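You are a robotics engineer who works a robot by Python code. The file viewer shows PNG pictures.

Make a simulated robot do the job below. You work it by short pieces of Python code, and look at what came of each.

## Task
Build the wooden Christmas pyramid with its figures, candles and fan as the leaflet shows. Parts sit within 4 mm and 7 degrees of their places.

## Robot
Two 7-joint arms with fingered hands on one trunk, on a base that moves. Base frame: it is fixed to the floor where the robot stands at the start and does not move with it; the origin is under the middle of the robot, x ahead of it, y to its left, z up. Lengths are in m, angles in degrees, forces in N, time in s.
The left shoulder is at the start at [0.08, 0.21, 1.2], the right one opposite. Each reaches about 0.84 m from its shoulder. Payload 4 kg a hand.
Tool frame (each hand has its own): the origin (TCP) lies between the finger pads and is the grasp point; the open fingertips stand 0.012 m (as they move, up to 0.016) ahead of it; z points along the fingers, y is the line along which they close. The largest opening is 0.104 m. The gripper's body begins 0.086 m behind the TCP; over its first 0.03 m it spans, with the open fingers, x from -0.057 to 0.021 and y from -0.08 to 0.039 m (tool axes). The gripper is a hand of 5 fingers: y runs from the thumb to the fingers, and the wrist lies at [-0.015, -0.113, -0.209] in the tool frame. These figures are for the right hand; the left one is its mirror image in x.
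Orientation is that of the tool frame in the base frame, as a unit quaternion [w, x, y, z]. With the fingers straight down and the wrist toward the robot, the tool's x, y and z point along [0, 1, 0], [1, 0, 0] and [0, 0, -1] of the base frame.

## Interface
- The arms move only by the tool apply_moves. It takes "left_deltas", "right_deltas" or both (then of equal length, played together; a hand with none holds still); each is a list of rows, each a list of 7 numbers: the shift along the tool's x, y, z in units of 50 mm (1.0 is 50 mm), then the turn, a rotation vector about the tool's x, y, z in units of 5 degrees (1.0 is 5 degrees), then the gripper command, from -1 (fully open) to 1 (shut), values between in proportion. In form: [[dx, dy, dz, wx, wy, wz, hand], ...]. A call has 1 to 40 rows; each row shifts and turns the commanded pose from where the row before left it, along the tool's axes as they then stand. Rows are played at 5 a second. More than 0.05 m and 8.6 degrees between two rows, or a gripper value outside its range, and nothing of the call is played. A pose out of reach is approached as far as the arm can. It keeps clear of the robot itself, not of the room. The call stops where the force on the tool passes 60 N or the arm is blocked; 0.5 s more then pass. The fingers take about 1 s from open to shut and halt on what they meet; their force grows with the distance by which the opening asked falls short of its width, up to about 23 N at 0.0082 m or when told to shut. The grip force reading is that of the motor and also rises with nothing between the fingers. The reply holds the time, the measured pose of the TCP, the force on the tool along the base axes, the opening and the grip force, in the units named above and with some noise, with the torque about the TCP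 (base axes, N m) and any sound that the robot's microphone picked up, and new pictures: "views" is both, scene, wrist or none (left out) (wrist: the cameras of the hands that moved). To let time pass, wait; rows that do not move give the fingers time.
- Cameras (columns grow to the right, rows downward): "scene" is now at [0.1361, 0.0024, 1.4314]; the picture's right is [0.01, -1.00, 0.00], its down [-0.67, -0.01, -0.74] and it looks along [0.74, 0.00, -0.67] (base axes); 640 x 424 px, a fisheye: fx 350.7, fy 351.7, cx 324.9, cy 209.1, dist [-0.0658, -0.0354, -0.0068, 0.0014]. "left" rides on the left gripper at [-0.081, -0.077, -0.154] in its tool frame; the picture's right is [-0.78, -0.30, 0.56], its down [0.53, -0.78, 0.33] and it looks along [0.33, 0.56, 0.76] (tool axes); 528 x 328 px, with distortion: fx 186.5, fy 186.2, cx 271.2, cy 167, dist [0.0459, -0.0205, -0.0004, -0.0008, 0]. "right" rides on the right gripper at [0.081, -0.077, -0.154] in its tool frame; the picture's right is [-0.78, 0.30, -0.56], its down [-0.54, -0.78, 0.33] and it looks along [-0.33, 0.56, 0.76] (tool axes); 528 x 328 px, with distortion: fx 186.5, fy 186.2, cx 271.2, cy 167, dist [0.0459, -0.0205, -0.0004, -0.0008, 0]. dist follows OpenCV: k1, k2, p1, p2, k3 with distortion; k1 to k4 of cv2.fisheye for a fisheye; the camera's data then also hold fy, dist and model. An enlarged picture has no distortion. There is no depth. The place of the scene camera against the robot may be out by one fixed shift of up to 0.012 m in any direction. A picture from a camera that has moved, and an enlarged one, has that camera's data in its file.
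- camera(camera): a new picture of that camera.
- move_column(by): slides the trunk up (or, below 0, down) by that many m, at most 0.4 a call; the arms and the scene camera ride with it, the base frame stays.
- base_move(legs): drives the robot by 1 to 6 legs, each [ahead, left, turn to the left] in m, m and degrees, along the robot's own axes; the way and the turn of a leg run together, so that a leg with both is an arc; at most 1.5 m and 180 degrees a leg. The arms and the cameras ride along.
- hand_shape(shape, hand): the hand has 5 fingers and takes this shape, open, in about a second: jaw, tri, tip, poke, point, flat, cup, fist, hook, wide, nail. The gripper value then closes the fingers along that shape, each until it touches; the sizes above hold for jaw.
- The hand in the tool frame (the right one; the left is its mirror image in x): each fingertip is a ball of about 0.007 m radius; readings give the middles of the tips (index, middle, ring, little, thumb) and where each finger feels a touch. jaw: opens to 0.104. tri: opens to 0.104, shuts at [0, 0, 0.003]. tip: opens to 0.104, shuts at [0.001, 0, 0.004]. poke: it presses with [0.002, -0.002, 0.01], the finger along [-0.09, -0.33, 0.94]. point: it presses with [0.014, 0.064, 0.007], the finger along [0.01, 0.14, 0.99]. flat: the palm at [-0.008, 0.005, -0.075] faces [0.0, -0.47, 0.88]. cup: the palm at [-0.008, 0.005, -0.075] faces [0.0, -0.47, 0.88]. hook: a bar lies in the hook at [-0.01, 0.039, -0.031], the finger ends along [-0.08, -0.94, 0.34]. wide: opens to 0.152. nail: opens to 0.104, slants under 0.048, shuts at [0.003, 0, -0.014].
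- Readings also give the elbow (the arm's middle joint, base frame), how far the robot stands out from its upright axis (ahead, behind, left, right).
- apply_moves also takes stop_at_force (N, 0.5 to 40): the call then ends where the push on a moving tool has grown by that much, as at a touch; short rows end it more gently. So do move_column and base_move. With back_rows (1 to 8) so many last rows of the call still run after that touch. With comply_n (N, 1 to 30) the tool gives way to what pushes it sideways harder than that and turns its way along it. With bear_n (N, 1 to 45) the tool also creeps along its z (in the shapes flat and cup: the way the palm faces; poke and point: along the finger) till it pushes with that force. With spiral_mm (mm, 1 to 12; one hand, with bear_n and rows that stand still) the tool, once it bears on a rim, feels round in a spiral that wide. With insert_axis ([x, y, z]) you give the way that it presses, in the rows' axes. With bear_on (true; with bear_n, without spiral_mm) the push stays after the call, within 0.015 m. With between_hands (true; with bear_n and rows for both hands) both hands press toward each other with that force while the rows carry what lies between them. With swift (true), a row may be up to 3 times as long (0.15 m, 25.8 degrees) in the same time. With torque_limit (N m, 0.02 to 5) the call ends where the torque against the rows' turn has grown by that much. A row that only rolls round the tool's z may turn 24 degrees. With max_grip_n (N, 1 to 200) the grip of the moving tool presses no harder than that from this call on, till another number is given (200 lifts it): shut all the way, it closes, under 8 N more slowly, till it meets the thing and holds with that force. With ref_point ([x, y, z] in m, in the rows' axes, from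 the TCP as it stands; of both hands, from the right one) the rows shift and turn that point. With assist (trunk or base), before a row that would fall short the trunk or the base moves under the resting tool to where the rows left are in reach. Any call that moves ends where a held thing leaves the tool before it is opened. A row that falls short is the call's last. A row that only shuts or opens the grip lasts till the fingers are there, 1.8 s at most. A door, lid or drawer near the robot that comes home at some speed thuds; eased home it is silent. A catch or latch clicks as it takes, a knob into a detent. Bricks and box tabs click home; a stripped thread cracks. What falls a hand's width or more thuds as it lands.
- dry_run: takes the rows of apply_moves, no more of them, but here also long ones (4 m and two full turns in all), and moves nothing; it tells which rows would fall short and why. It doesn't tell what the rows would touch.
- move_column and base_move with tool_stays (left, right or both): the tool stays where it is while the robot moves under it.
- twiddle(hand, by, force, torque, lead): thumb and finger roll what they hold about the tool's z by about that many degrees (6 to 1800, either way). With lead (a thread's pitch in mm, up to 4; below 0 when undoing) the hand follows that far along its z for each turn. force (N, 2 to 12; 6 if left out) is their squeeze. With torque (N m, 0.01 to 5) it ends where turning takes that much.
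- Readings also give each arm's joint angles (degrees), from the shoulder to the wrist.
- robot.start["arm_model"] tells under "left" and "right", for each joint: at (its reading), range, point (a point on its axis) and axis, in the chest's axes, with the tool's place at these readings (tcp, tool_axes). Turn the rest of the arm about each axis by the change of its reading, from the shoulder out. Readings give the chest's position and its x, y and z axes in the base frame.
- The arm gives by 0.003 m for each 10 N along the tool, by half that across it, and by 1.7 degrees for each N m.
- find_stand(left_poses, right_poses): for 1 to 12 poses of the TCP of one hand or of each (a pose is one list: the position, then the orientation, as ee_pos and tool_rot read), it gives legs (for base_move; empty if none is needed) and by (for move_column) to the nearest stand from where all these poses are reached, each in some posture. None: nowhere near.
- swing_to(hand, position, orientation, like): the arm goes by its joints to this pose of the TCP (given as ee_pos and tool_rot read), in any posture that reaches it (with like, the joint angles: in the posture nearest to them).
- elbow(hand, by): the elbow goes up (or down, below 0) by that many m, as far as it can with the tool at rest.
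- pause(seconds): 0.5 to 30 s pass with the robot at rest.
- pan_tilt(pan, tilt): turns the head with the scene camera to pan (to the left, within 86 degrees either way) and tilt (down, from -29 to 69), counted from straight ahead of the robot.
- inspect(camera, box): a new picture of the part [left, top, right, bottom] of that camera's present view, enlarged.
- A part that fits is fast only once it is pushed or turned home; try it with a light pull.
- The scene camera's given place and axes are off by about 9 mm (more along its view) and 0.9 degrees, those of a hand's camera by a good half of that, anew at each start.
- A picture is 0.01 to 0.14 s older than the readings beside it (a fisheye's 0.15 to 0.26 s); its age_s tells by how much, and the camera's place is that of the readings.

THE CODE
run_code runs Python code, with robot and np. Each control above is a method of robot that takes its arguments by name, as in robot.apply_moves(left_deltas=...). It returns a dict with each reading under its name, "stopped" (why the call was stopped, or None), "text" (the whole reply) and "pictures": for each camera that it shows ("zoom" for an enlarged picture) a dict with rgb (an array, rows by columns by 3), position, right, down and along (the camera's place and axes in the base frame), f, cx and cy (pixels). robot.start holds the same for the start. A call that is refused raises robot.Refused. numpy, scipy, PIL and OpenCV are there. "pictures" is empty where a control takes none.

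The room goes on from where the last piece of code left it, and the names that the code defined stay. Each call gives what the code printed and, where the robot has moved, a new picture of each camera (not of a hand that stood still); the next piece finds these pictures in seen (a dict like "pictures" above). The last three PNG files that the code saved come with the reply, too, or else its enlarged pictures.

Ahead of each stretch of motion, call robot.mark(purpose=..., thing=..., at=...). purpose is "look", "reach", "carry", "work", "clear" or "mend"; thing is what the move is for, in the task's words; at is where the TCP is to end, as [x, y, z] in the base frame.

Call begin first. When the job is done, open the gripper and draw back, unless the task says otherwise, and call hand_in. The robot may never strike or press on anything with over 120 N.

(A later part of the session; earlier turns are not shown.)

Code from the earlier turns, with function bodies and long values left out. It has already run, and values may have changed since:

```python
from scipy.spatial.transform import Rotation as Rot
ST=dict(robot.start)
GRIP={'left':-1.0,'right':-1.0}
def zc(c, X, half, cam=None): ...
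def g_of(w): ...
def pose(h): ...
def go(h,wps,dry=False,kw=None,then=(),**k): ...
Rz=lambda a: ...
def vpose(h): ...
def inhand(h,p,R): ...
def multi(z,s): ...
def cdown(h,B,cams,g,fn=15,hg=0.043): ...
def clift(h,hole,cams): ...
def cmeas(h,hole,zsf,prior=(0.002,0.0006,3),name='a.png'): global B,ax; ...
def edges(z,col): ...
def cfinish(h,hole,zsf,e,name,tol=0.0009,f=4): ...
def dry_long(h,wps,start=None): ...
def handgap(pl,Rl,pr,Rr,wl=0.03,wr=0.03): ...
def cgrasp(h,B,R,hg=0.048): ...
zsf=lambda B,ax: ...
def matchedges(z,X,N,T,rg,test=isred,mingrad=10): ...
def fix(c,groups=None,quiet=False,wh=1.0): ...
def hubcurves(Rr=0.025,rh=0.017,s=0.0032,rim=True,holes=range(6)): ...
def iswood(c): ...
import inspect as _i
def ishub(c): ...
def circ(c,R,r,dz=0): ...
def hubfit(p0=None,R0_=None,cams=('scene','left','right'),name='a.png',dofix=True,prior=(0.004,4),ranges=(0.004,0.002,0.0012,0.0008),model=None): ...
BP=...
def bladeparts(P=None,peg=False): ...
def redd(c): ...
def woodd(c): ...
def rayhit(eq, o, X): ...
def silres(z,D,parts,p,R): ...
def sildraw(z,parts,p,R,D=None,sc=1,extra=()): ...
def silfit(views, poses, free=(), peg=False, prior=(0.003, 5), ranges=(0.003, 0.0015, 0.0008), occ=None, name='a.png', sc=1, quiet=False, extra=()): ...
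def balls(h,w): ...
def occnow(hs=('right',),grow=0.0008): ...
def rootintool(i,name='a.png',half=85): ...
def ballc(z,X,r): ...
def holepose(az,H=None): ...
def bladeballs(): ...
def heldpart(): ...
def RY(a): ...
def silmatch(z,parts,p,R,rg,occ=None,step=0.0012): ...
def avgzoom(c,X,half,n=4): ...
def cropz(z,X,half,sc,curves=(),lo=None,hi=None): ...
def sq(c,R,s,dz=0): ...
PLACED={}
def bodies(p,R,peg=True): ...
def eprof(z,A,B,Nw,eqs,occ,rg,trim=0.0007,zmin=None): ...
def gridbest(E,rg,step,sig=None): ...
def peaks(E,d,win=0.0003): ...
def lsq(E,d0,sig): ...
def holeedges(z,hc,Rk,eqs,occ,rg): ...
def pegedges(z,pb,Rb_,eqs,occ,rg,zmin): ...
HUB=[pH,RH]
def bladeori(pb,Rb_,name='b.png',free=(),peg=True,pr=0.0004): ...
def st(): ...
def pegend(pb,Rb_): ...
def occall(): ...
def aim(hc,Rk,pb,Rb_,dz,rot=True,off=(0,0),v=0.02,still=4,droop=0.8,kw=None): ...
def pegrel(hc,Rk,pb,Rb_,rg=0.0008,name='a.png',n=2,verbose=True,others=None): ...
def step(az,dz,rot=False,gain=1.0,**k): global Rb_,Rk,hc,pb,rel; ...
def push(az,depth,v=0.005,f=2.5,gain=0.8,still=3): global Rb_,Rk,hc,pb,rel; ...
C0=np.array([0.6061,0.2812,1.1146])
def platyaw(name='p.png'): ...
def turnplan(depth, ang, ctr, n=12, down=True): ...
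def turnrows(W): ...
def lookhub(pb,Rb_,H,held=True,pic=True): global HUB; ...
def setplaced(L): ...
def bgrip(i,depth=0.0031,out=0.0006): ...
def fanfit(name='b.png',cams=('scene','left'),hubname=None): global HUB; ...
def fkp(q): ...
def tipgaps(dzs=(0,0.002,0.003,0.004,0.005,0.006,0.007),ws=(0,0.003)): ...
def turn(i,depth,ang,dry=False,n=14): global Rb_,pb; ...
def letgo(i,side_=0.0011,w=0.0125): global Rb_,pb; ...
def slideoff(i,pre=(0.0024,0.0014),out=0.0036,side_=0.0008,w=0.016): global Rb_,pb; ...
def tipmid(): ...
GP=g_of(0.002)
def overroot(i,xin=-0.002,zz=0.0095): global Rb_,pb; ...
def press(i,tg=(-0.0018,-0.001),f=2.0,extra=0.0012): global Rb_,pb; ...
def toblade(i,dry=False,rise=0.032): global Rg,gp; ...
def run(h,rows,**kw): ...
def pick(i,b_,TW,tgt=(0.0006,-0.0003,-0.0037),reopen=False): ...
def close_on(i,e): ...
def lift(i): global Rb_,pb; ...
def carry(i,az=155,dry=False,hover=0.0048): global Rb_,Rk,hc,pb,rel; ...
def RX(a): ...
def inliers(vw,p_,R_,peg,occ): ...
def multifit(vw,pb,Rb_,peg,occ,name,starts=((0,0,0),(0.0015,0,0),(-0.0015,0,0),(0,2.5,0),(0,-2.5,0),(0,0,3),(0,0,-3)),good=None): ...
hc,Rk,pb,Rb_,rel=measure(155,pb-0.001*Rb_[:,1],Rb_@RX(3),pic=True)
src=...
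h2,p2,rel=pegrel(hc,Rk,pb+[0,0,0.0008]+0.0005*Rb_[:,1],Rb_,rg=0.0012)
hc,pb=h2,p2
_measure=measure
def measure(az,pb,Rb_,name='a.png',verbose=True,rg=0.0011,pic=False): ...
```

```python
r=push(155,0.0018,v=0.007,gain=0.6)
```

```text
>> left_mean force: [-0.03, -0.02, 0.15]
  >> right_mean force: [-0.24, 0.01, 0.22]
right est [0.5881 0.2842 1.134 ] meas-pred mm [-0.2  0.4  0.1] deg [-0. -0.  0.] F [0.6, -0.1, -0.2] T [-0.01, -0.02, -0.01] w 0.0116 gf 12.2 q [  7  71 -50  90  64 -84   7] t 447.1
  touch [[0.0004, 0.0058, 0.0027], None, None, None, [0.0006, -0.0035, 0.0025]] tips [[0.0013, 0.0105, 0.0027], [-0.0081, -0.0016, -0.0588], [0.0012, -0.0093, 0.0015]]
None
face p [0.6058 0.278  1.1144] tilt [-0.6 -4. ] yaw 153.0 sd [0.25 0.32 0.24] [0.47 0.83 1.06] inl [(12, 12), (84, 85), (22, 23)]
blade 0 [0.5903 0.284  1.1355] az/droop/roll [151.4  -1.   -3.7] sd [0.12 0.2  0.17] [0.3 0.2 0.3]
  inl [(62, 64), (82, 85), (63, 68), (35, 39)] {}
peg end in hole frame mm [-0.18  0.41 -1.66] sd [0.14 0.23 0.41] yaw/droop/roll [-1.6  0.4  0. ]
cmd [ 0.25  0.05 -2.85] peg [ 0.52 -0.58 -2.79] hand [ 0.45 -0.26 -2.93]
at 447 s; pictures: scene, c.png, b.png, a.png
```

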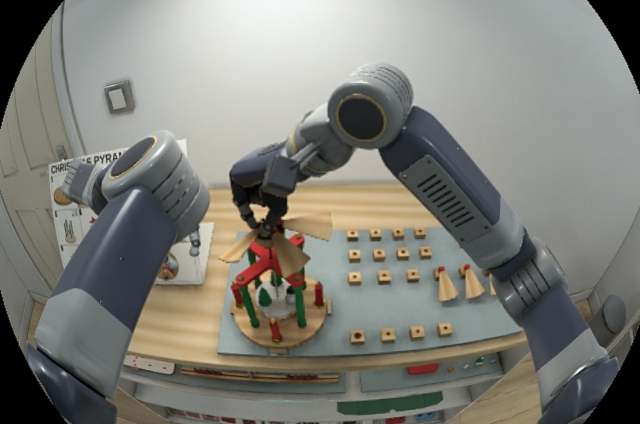

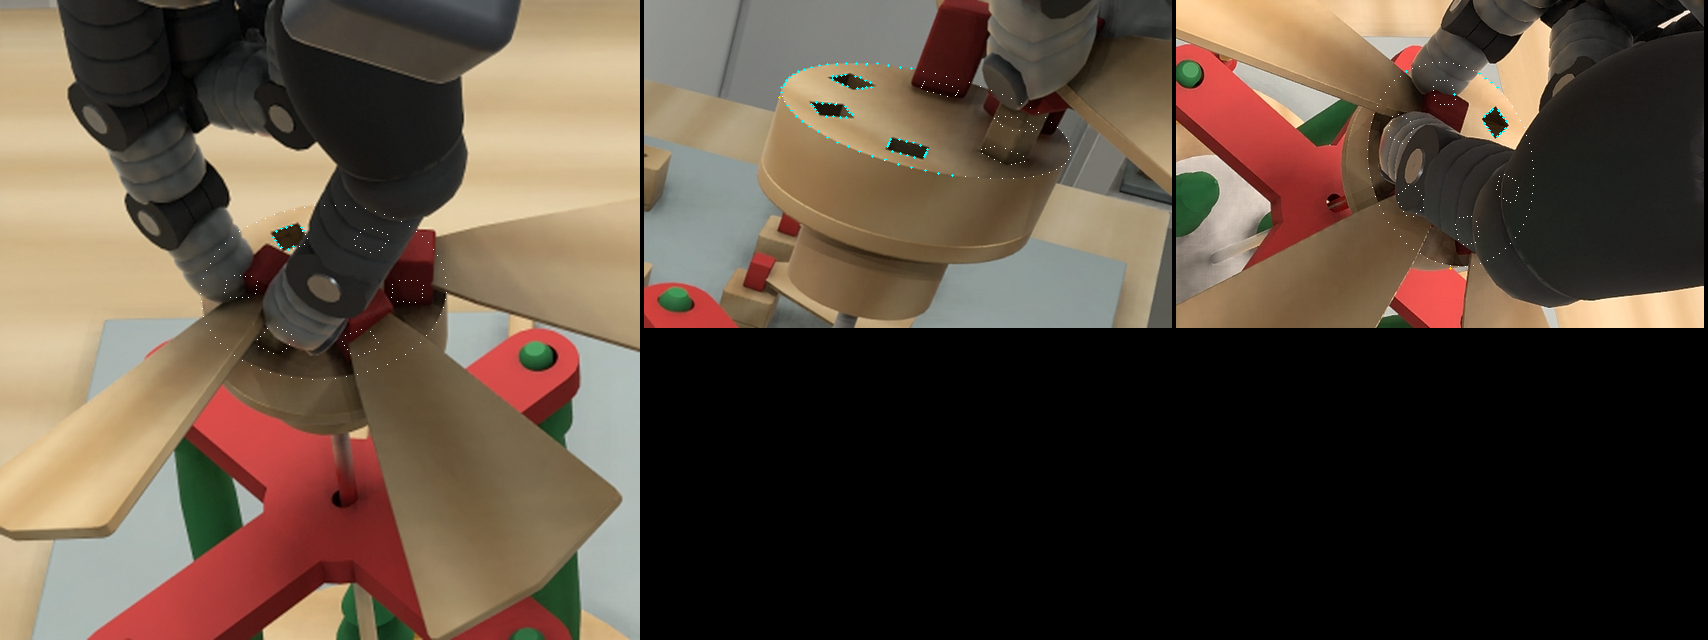

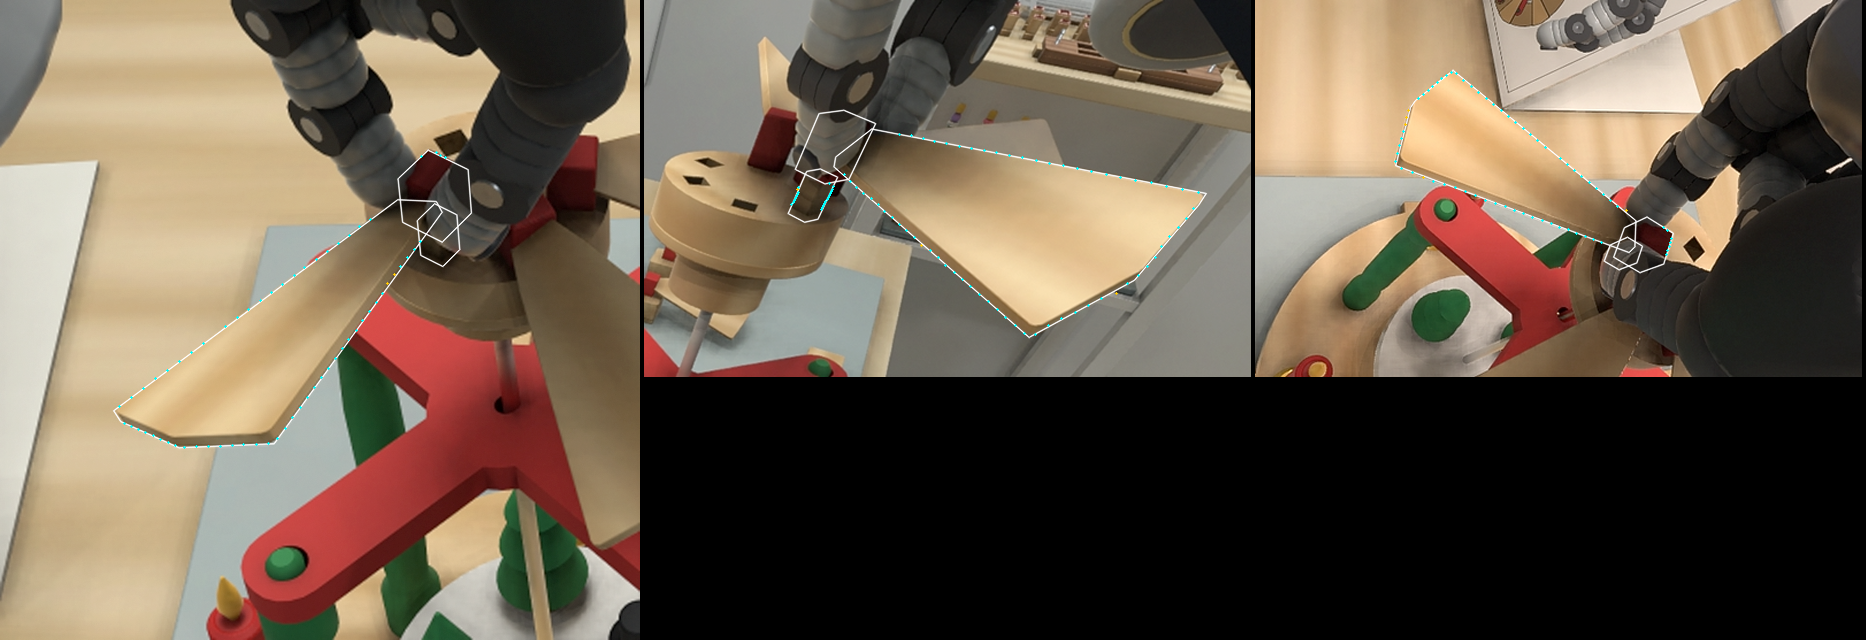

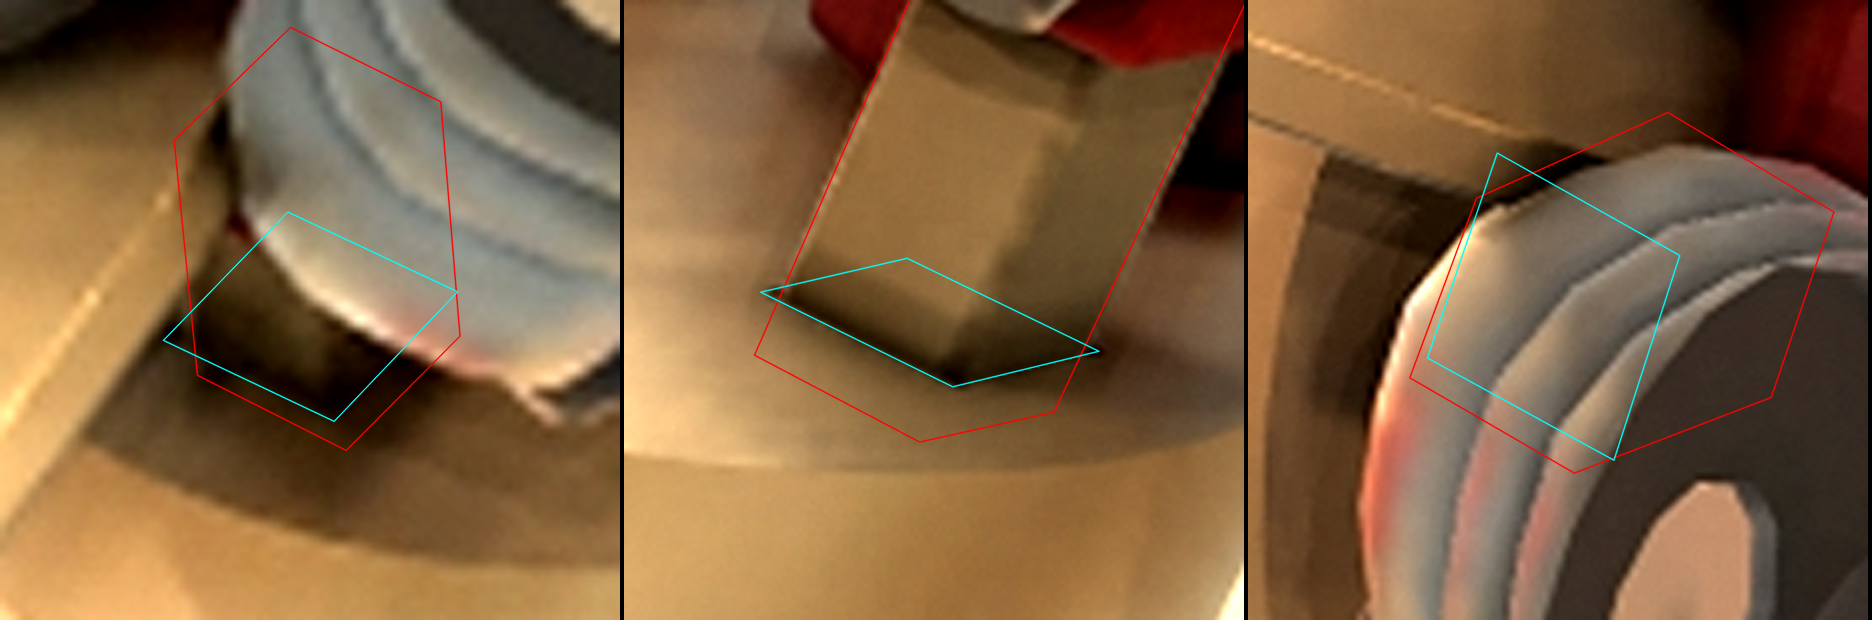

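```python
tipgaps()
def lookhub(pb,Rb_,H,held=True,pic=True):
    global HUB
    for c in('scene','left','right'):fix(c,quiet=True)
    HUB=list(hubfit(*H,dofix=False,name='c.png' if pic else None,prior=(0.002,4),ranges=(0.004,0.002,0.001,0.0007)))
    vw=[(zc('scene',pb+Rb_@[0.03,0,-0.01],40),0),(zc('left',pb+Rb_@[0.03,0,-0.005],65),0),(zc('right',pb+Rb_@[0.03,0,-0.005],85),0)]
    pb,Rb_=multifit([v for v in vw if v[0] is not None],pb,Rb_,False,occall(),'b.png' if pic else None,good=175)
    hc,Rk=holepose(np.degrees(np.arctan2(Rb_[1,0],Rb_[0,0])))
    print('root foot in hole frame mm',(Rk.T@(pb-Rb_[:,2]*BP['h']-hc)*1e3).round(2),'yaw/droop/roll',Rot.from_matrix(Rk.T@Rb_).as_euler('ZYX',degrees=True).round(1))
    if held:inhand('right',pb,Rb_)
    return pb,Rb_
turn(2,0.0048,62)
fanfit(name=None);tipgaps(dzs=(0,0.001,0.002))
```

```text
tips in blade frame [[2.8, -10.8, -3.0], [2.4, 9.0, -2.6]]
1 thumb [ -0.3 -11.7   5.3] gap [[1.6, 0.5, 0.1, -0.2, -0.4, -0.4, -0.4], [0.5, -0.7, -1.2, -1.6, -1.8, -1.8, -1.9]]
every row is in reach
  >> left_mean force: [0.03, -0.39, 0.04]
  >> right_mean force: [0.01, -0.11, -0.03]
right est [0.5928 0.2682 1.1311] meas-pred mm [-1.9  1.3  0.7] deg [-0.3  0.3  0.2] F [0.1, -1.0, 0.1] T [0.02, 0.0, 0.02] w 0.0115 gf 12.1 q [  -5   81  -45   48   96 -106  -66] t 451.1
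  touch [[0.0007, 0.0062, 0.0026], None, None, None, [-0.0001, -0.0037, 0.0021]] tips [[0.0013, 0.0105, 0.0027], [-0.0081, -0.0016, -0.0588], [-0.0003, -0.0093, 0.0013]]
None
face p [0.6075 0.2814 1.1144] tilt [ 3.1 -1.6] yaw -145.4 sd [0.25 0.21 0.24] [0.81 0.6  0.95] inl [(24, 27), (69, 69), (20, 20)]
blade 0 [0.5941 0.2707 1.1326] az/droop/roll [-145.    -0.4   -3.7] sd [0.16 0.19 0.2 ] [0.4 0.2 0.3]
  inl [(68, 69), (59, 66), (68, 70)] {}
root foot in hole frame mm [0.33 0.11 5.36] yaw/droop/roll [ 0.5  1.2 -0.6]
face p [0.6074 0.2814 1.1144] tilt [ 3.1 -1.6] yaw -145.4 sd [0.25 0.3  0.23] [0.71 0.59 1.08] inl [(23, 27), (76, 76)]
 blade 1 az 335.1 foot in hole mm [0.3 0.1 0.7] yaw/droop/roll [0.4 2.  0.4]
 blade 2 az 274.9 foot in hole mm [0.5 0.6 0.9] yaw/droop/roll [ 0.5  2.6 -0.3]
tips in blade frame [[2.3, -10.8, -3.2], [1.0, 9.0, -2.7]]
1 thumb [ -1.  -12.    1.5] gap [[0.3, 0.1, -0.0], [-1.2, -1.4, -1.5]]
at 451 s; pictures: scene, right, c.png, b.png
```

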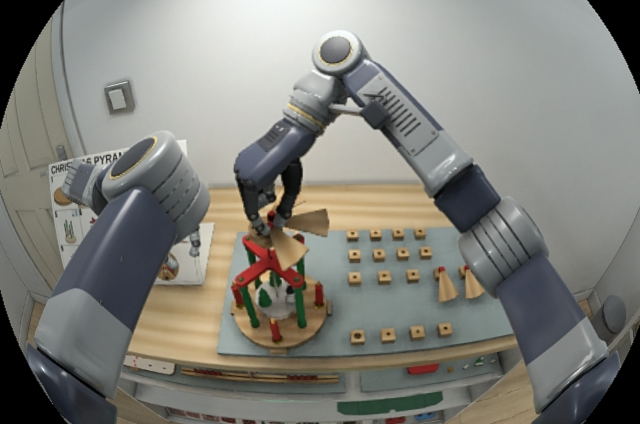

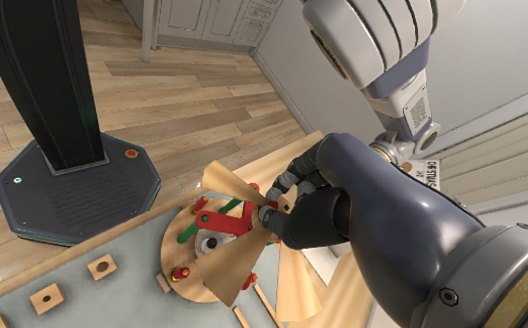

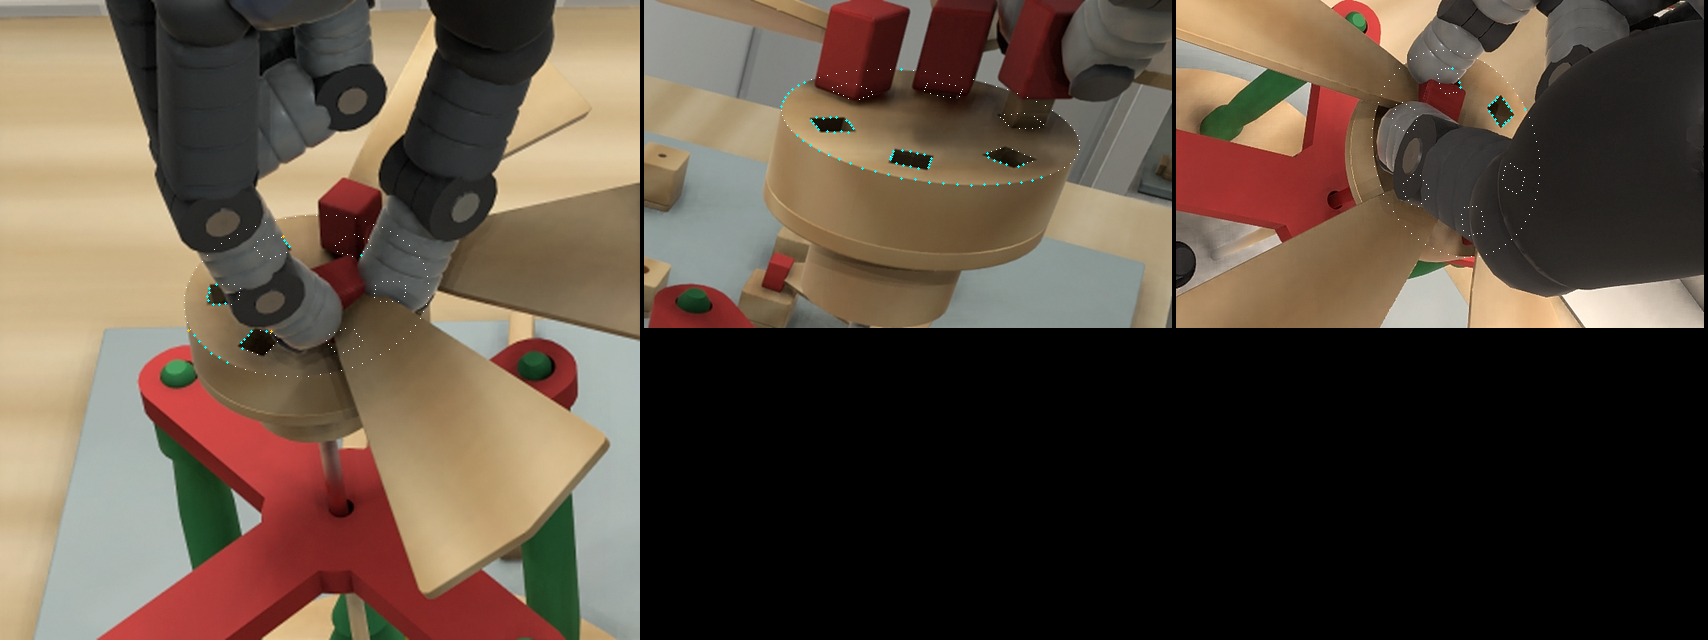

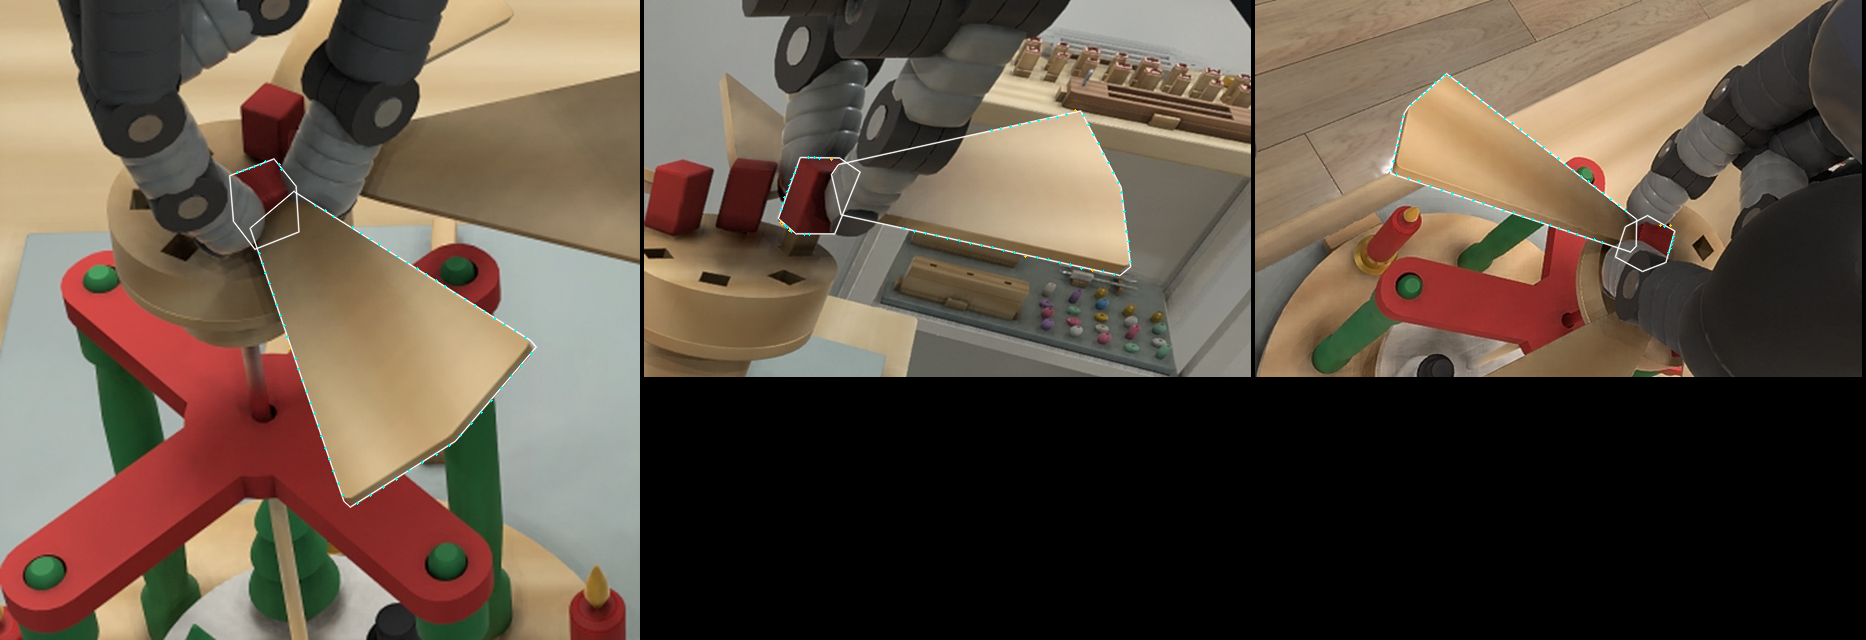

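```python
def restpos(azs):
    v=sum(Rz(a)[:,0] for a in azs);n=np.linalg.norm(v)
    return C0+(v/n*0.0029 if n>0.5 else 0)
def slideoff(i,sink=0.0018,out=0.0036,side_=0.0008,w=0.0152,rest=None):
    global pb,Rb_
    az=np.degrees(np.arctan2(Rb_[1,0],Rb_[0,0]));p,R=pose('right');hc,Rk=holepose(az);g=g_of(w);ex,ey,ez=(R.T@Rk).T
    rest=restpos([az+60*k for k in range(i+1)]) if rest is None else rest;d=np.r_[(rest-HUB[0])[:2],0];print('to rest',(Rk.T@d*1e3).round(1))
    rows=[list((R.T@d-ez*sink)/3/0.05)+[0,0,0,1]]*3
    rows+=[list((ex*out/3-ey*side_)/0.05)+[0,0,0,g]]+[list(ex*out/3/0.05)+[0,0,0,g]]*2+[[0,0,0,0,0,0,g]]*2
    robot.mark(purpose='clear',thing=f'blade {i+1}',at=[round(float(x),4) for x in p+d+Rk[:,0]*out])
    r=run('right',rows);print('touch',ST.get('right_touch'),[ST['right_fingertips'][k] for k in(0,4)])
    setplaced([(p_+d,R_) for p_,R_ in PLACED.values()]);H0_=[HUB[0]+d,HUB[1]]
    pb,Rb_=lookhub(pb+d-Rk[:,2]*sink+Rk[:,0]*0.001,Rb_@RY(4),H0_,held=False);H1=list(HUB);HUB[:]=H0_
    fanfit(name=None);HUB[:]=H1;tipgaps(dzs=(0,),ws=(0,))
slideoff(2)
```

```text
to rest [2.7 1.9 0. ]
  >> left_mean force: [0.07, -0.03, -0.23]
  >> right_mean force: [0.29, -0.53, -0.01]
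right est [0.589  0.2636 1.1295] meas-pred mm [ 2.  -0.5  0. ] deg [-0.2  0.1  0. ] F [0.2, -0.4, -0.6] T [0.0, 0.02, -0.01] w 0.0151 gf 0.1 q [  -4   80  -45   50   96 -107  -65] t 452.8
touch None [[0.0015, 0.0131, 0.0033], [-0.0009, -0.0111, 0.0016]]
face p [0.6062 0.2786 1.1142] tilt [ 2.4 -2.8] yaw -145.9 sd [0.26 0.27 0.23] [0.77 0.59 1.03] inl [(3, 22), (75, 76), (21, 25)]
blade 0 [0.5918 0.2673 1.1301] az/droop/roll [-145.6    3.5   -3.3] sd [0.15 0.19 0.17] [0.4 0.2 0.3]
  inl [(47, 75), (69, 69), (73, 77)] {}
root foot in hole frame mm [0.57 0.32 3.52] yaw/droop/roll [0.6 3.9 0.3]
face p [0.6063 0.2781 1.114 ] tilt [ 2.3 -2.7] yaw -145.8 sd [0.26 0.43 0.26] [0.69 0.59 1.2 ] inl [(13, 21), (82, 84)]
 blade 1 az 334.9 foot in hole mm [0.1 0.5 0.8] yaw/droop/roll [0.6 2.  0.4]
 blade 2 az 274.7 foot in hole mm [0.5 0.8 1.1] yaw/droop/roll [ 0.7  2.4 -0.2]
tips in blade frame [[3.2, -13.3, -2.3], [0.9, 11.0, -2.1]]
1 thumb [  0.6 -11.7   0.6] gap [[-0.1]]
at 453 s; pictures: scene, right, c.png, b.png
```

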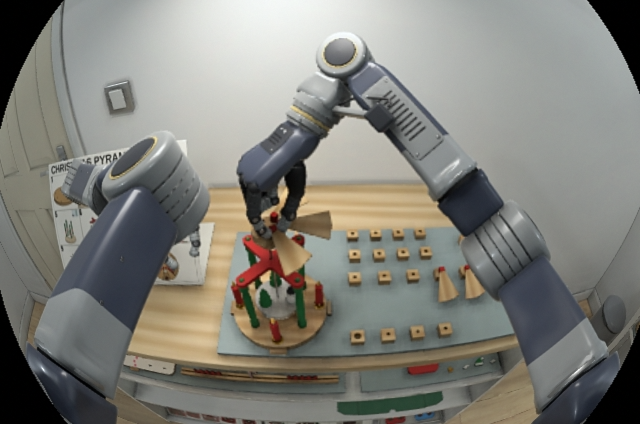

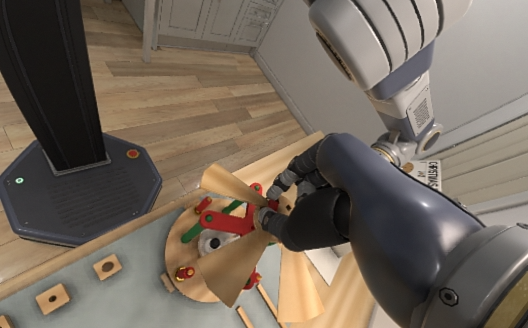

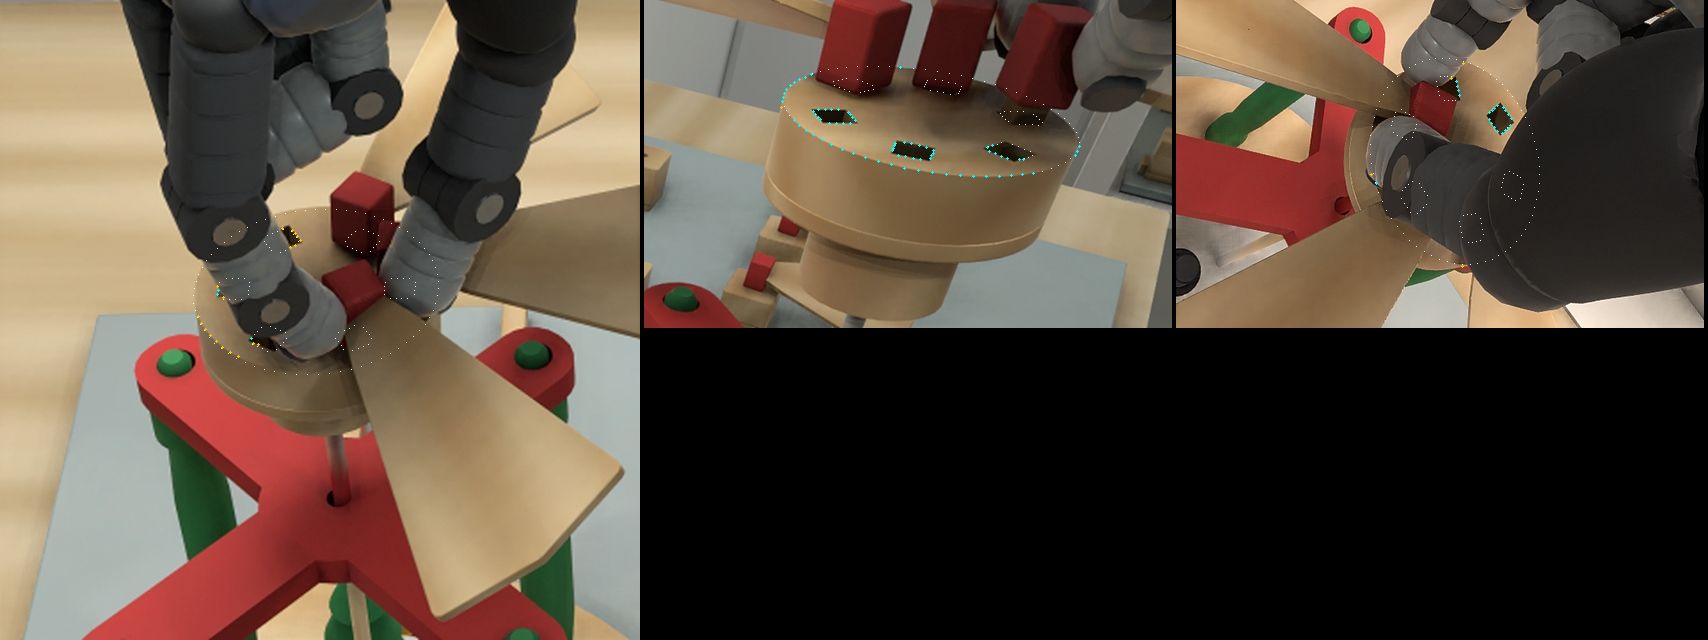

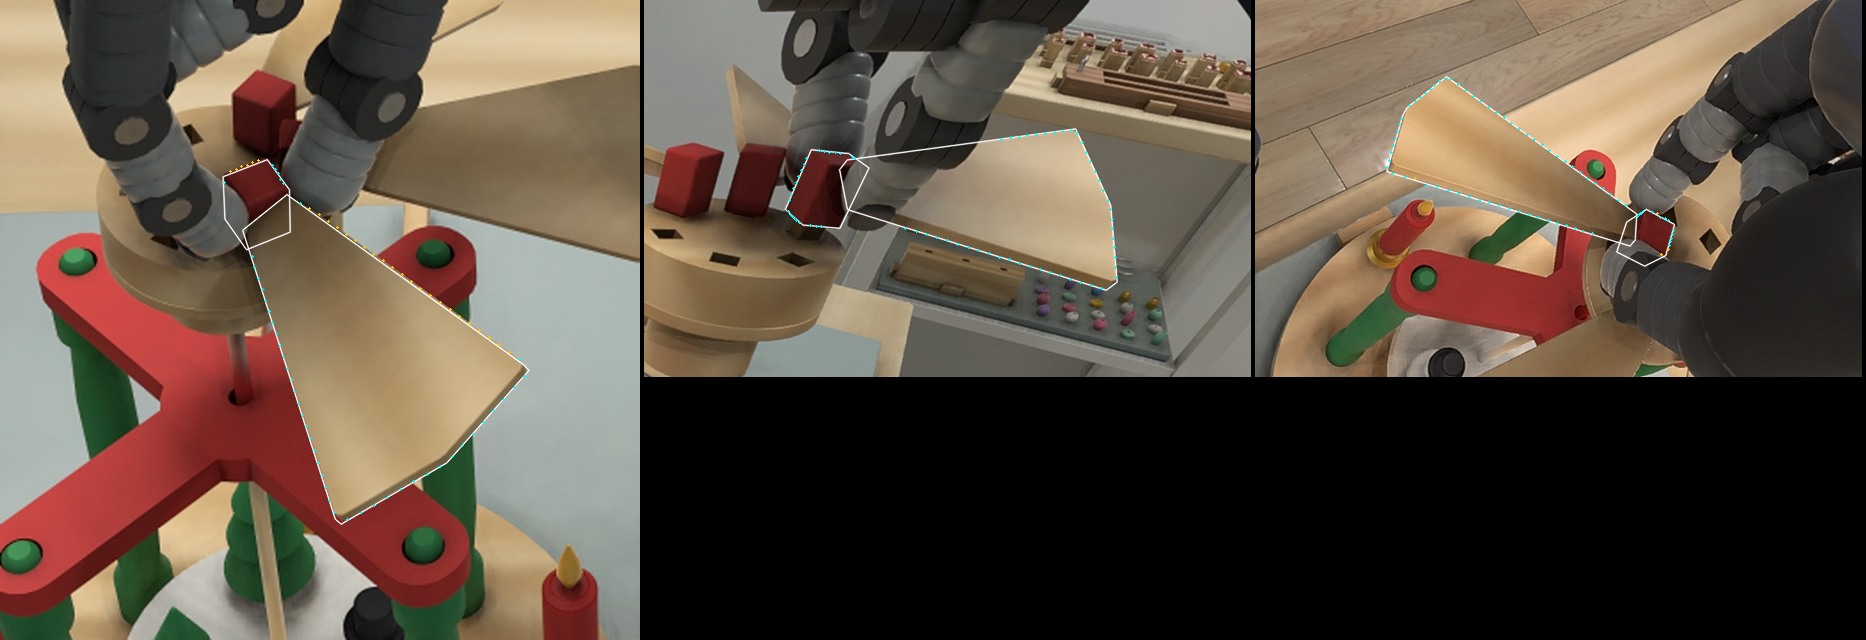

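```python
def overroot(i,zz=0.0098):
    global pb,Rb_
    p,R=pose('right');pv,Rv=vpose('right');m=pv+Rv@np.array([0.003,0.0035,0.0040]);tg=pb+Rb_@[-0.0015,-0.001,zz];d=tg-m;g0=GRIP['right'];ex=np.r_[Rb_[:2,0],0]
    robot.mark(purpose='work',thing=f'blade {i+1}',at=[round(float(x),4) for x in p+d-[0,0,0.006]])
    wps=[(p+ex*0.002+[0,0,0.002],None,g0),(p+ex*0.002+[0,0,d[2]*0.7],None,g0),(p+ex*0.0005+[0,0,d[2]+0.002],None,g0),(p+d+[0,0,0.001],None,GP)]
    r=go('right',wps,v=0.03,blend=0.003,then=[[0,0,0,0,0,0,GP]]*3)
    pb,Rb_=lookhub(pb,Rb_,HUB,held=False);pv,Rv=vpose('right');print('tips',((pv+np.array(ST['right_fingertips'])[[0,4]]@Rv.T-pb)@Rb_*1e3).round(1).tolist())
overroot(2)
```

```text
>> left_mean force: [0.09, -0.23, 0.19]
  >> right_mean force: [-0.33, 0.2, 0.27]
right est [0.5951 0.2643 1.1441] meas-pred mm [-1.3  1.   1. ] deg [-0.1  0.1  0.1] F [0.4, 0.7, 0.3] T [0.0, 0.0, -0.03] w 0.0 gf 11.7 q [  -5   83  -44   47   96 -108  -65] t 454.9
face p [0.6071 0.2785 1.1144] tilt [ 2.5 -2.9] yaw -145.9 sd [0.2  0.21 0.19] [0.69 0.47 0.86] inl [(49, 50), (85, 86), (2, 4)]
blade 0 [0.5924 0.2673 1.1305] az/droop/roll [-145.9    3.9   -3.5] sd [0.13 0.14 0.14] [0.4 0.2 0.2]
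  inl [(80, 81), (97, 102), (69, 75)] {}
root foot in hole frame mm [ 0.6  -0.02  3.6 ] yaw/droop/roll [0.3 4.4 0.3]
tips [[-0.3, -3.8, 11.4], [-3.6, 4.9, 11.7]]
at 455 s; pictures: scene, right, c.png, b.png
```

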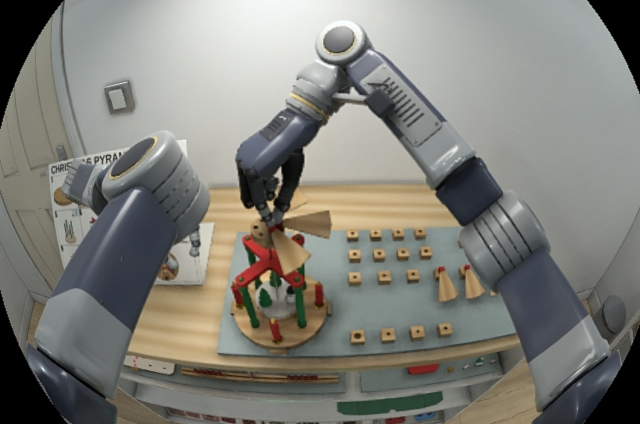

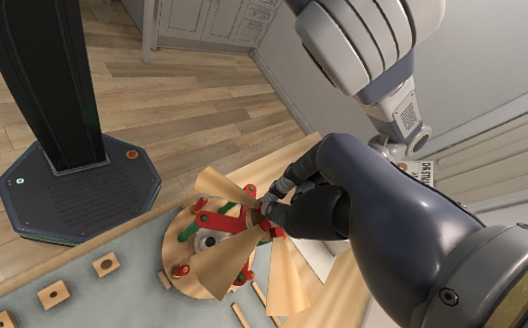

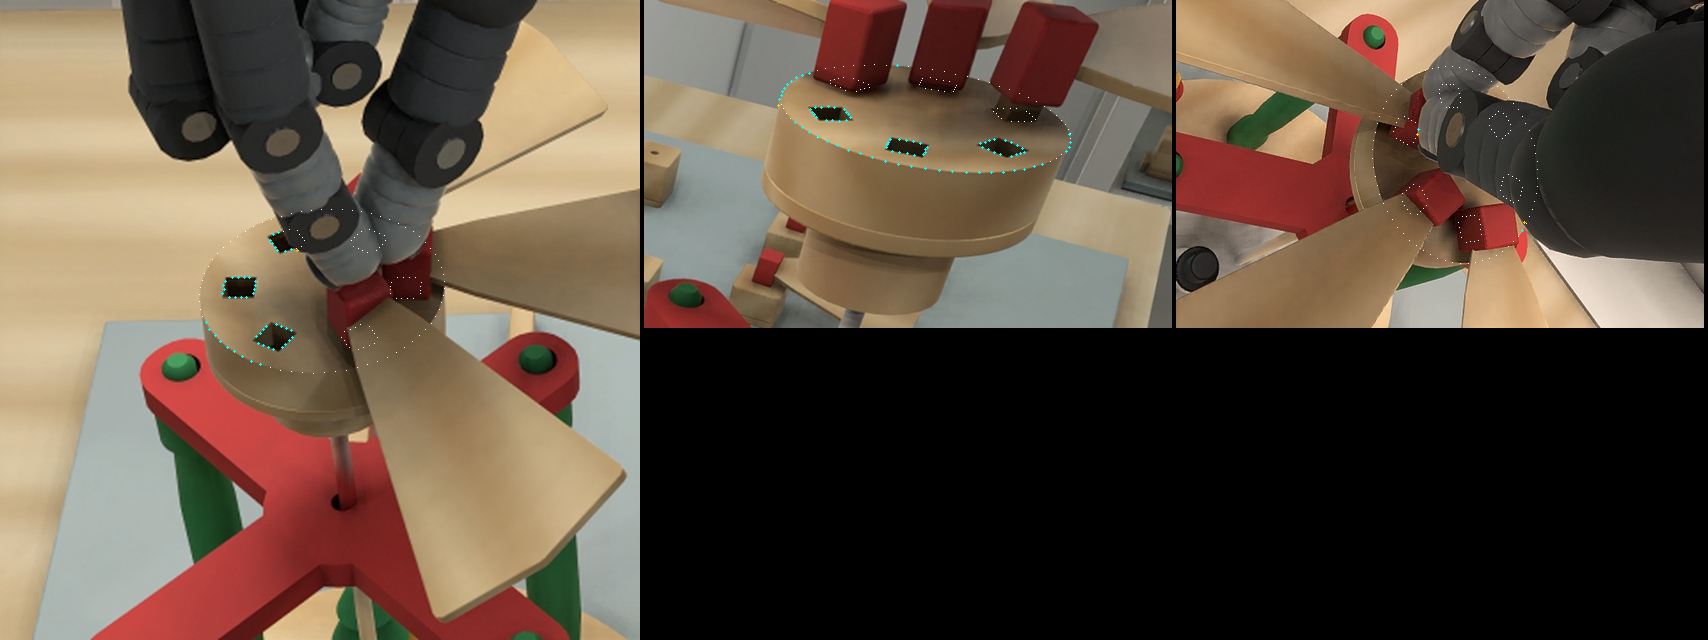

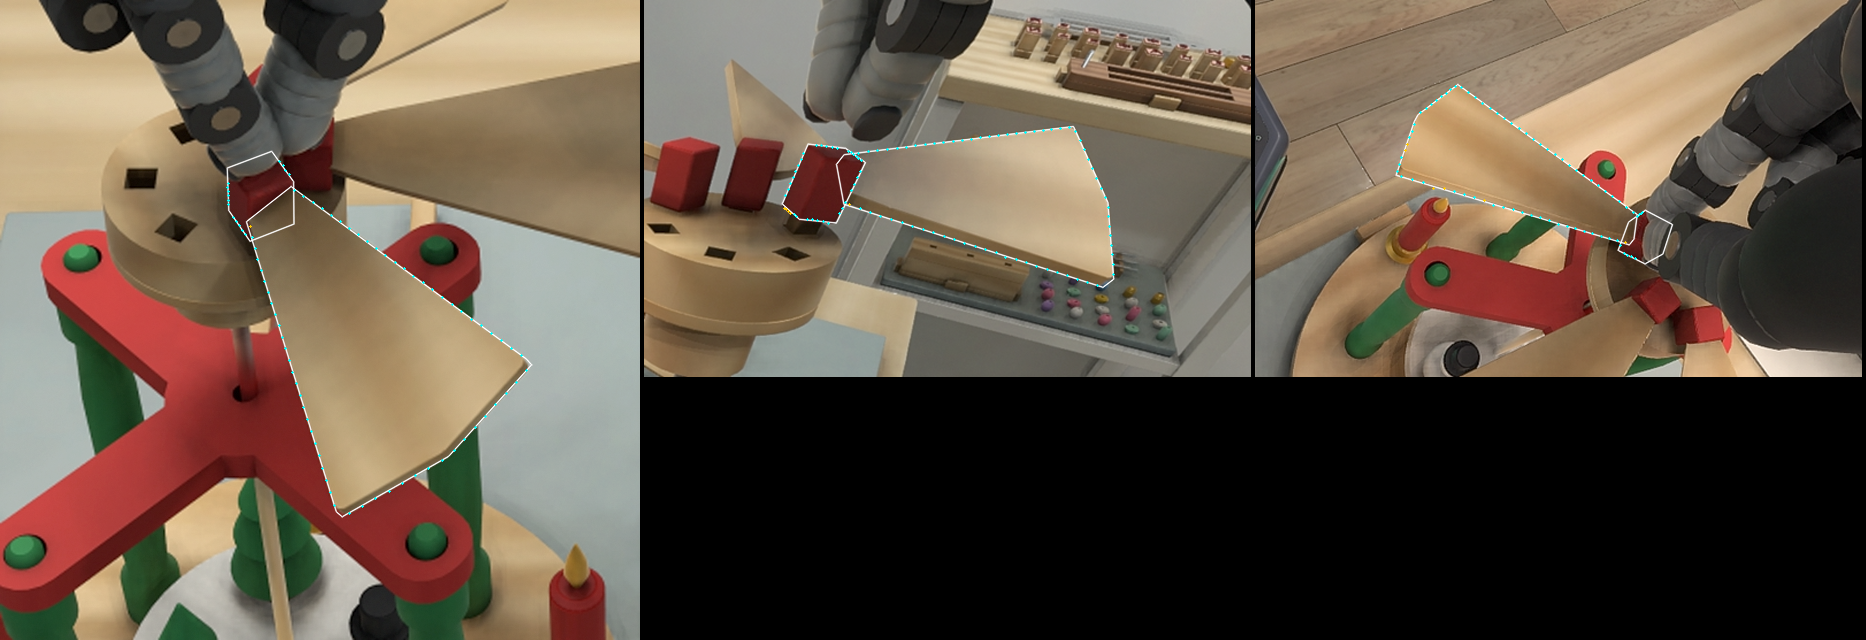

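```python
press(2,tg=(-0.0008,-0.003))
fanfit(name=None);setplaced(list(PLACED.values())+[(pb,Rb_@RY(1.5))])
toblade(3,dry=True)
```

```text
tips [[-0.3, -3.8, 11.4], [-3.6, 4.9, 11.7]]
proud 3.0 [ 0.9401 -0.0735 -3.5623] [ 2.2317  1.0626 -8.6008]
STOPPED: stopped in row 8 (right hand): the force on the tool changed by as much as was asked; the commanded pose now lies on the row's line, as far along as the tool got
right est [0.5976 0.2652 1.1362] meas-pred mm [ 0.3 -0.2  0.7] deg [-0.   0.1  0.1] F [0.4, 0.6, 0.4] T [-0.02, -0.01, 0.0] w 0.0 gf 12.2 q [  -5   82  -44   46   95 -108  -66] t 457.0
stopped in row 8 (right hand): the force on the tool changed by as much as was asked; the commanded pose now lies on the row's line, as far along as the tool got
face p [0.6071 0.2792 1.1144] tilt [-0.3 -3.4] yaw -144.0 sd [0.22 0.22 0.2 ] [0.72 0.51 0.88] inl [(50, 52), (83, 83), (2, 4)]
blade 0 [0.593  0.2685 1.1266] az/droop/roll [-143.3    3.1   -1.8] sd [0.16 0.18 0.24] [0.5 0.3 0.2]
  inl [(60, 66), (70, 78), (62, 71)] {}
root foot in hole frame mm [-0.   -0.01  0.55] yaw/droop/roll [0.8 0.8 0.7]
face p [0.6071 0.2792 1.1144] tilt [-0.3 -3.5] yaw -143.9 sd [0.22 0.22 0.2 ] [0.71 0.51 0.9 ] inl [(50, 52), (80, 81)]
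 blade 1 az 335.2 foot in hole mm [ 0.2 -0.4  0.6] yaw/droop/roll [-1.2  3.4 -2.8]
 blade 2 az 275.4 foot in hole mm [0.2 0.2 1. ] yaw/droop/roll [-0.8  1.2 -2.5]
  clear mm (row,ball): {'fan1r': (3, 1, 16), 'fan2r': (6, 1, 0), 'fan1m': (6, 1, 16), 'fan1h': (7, 1, 16), 'fan1l': (7, 1, 16), 'fan2h': (10, 1, 16), 'fan2m': (10, 1, 0), 'fan2l': (11, 1, 0), 'hub': (14, 1, 16), 'fan0r': (15, 1, 16), 'bl4': (19, 15, 17), 'fan0l': (20, 1, 16), 'fan0m': (21, 1, 16), 'fan0h': (24, 1, 16), 'mat': (26, 15, 0)} q end [ 32.  61. -49.  48.  79. -95. -87.]
every row is in reach
at 457 s; pictures: scene, right, c.png, b.png
```

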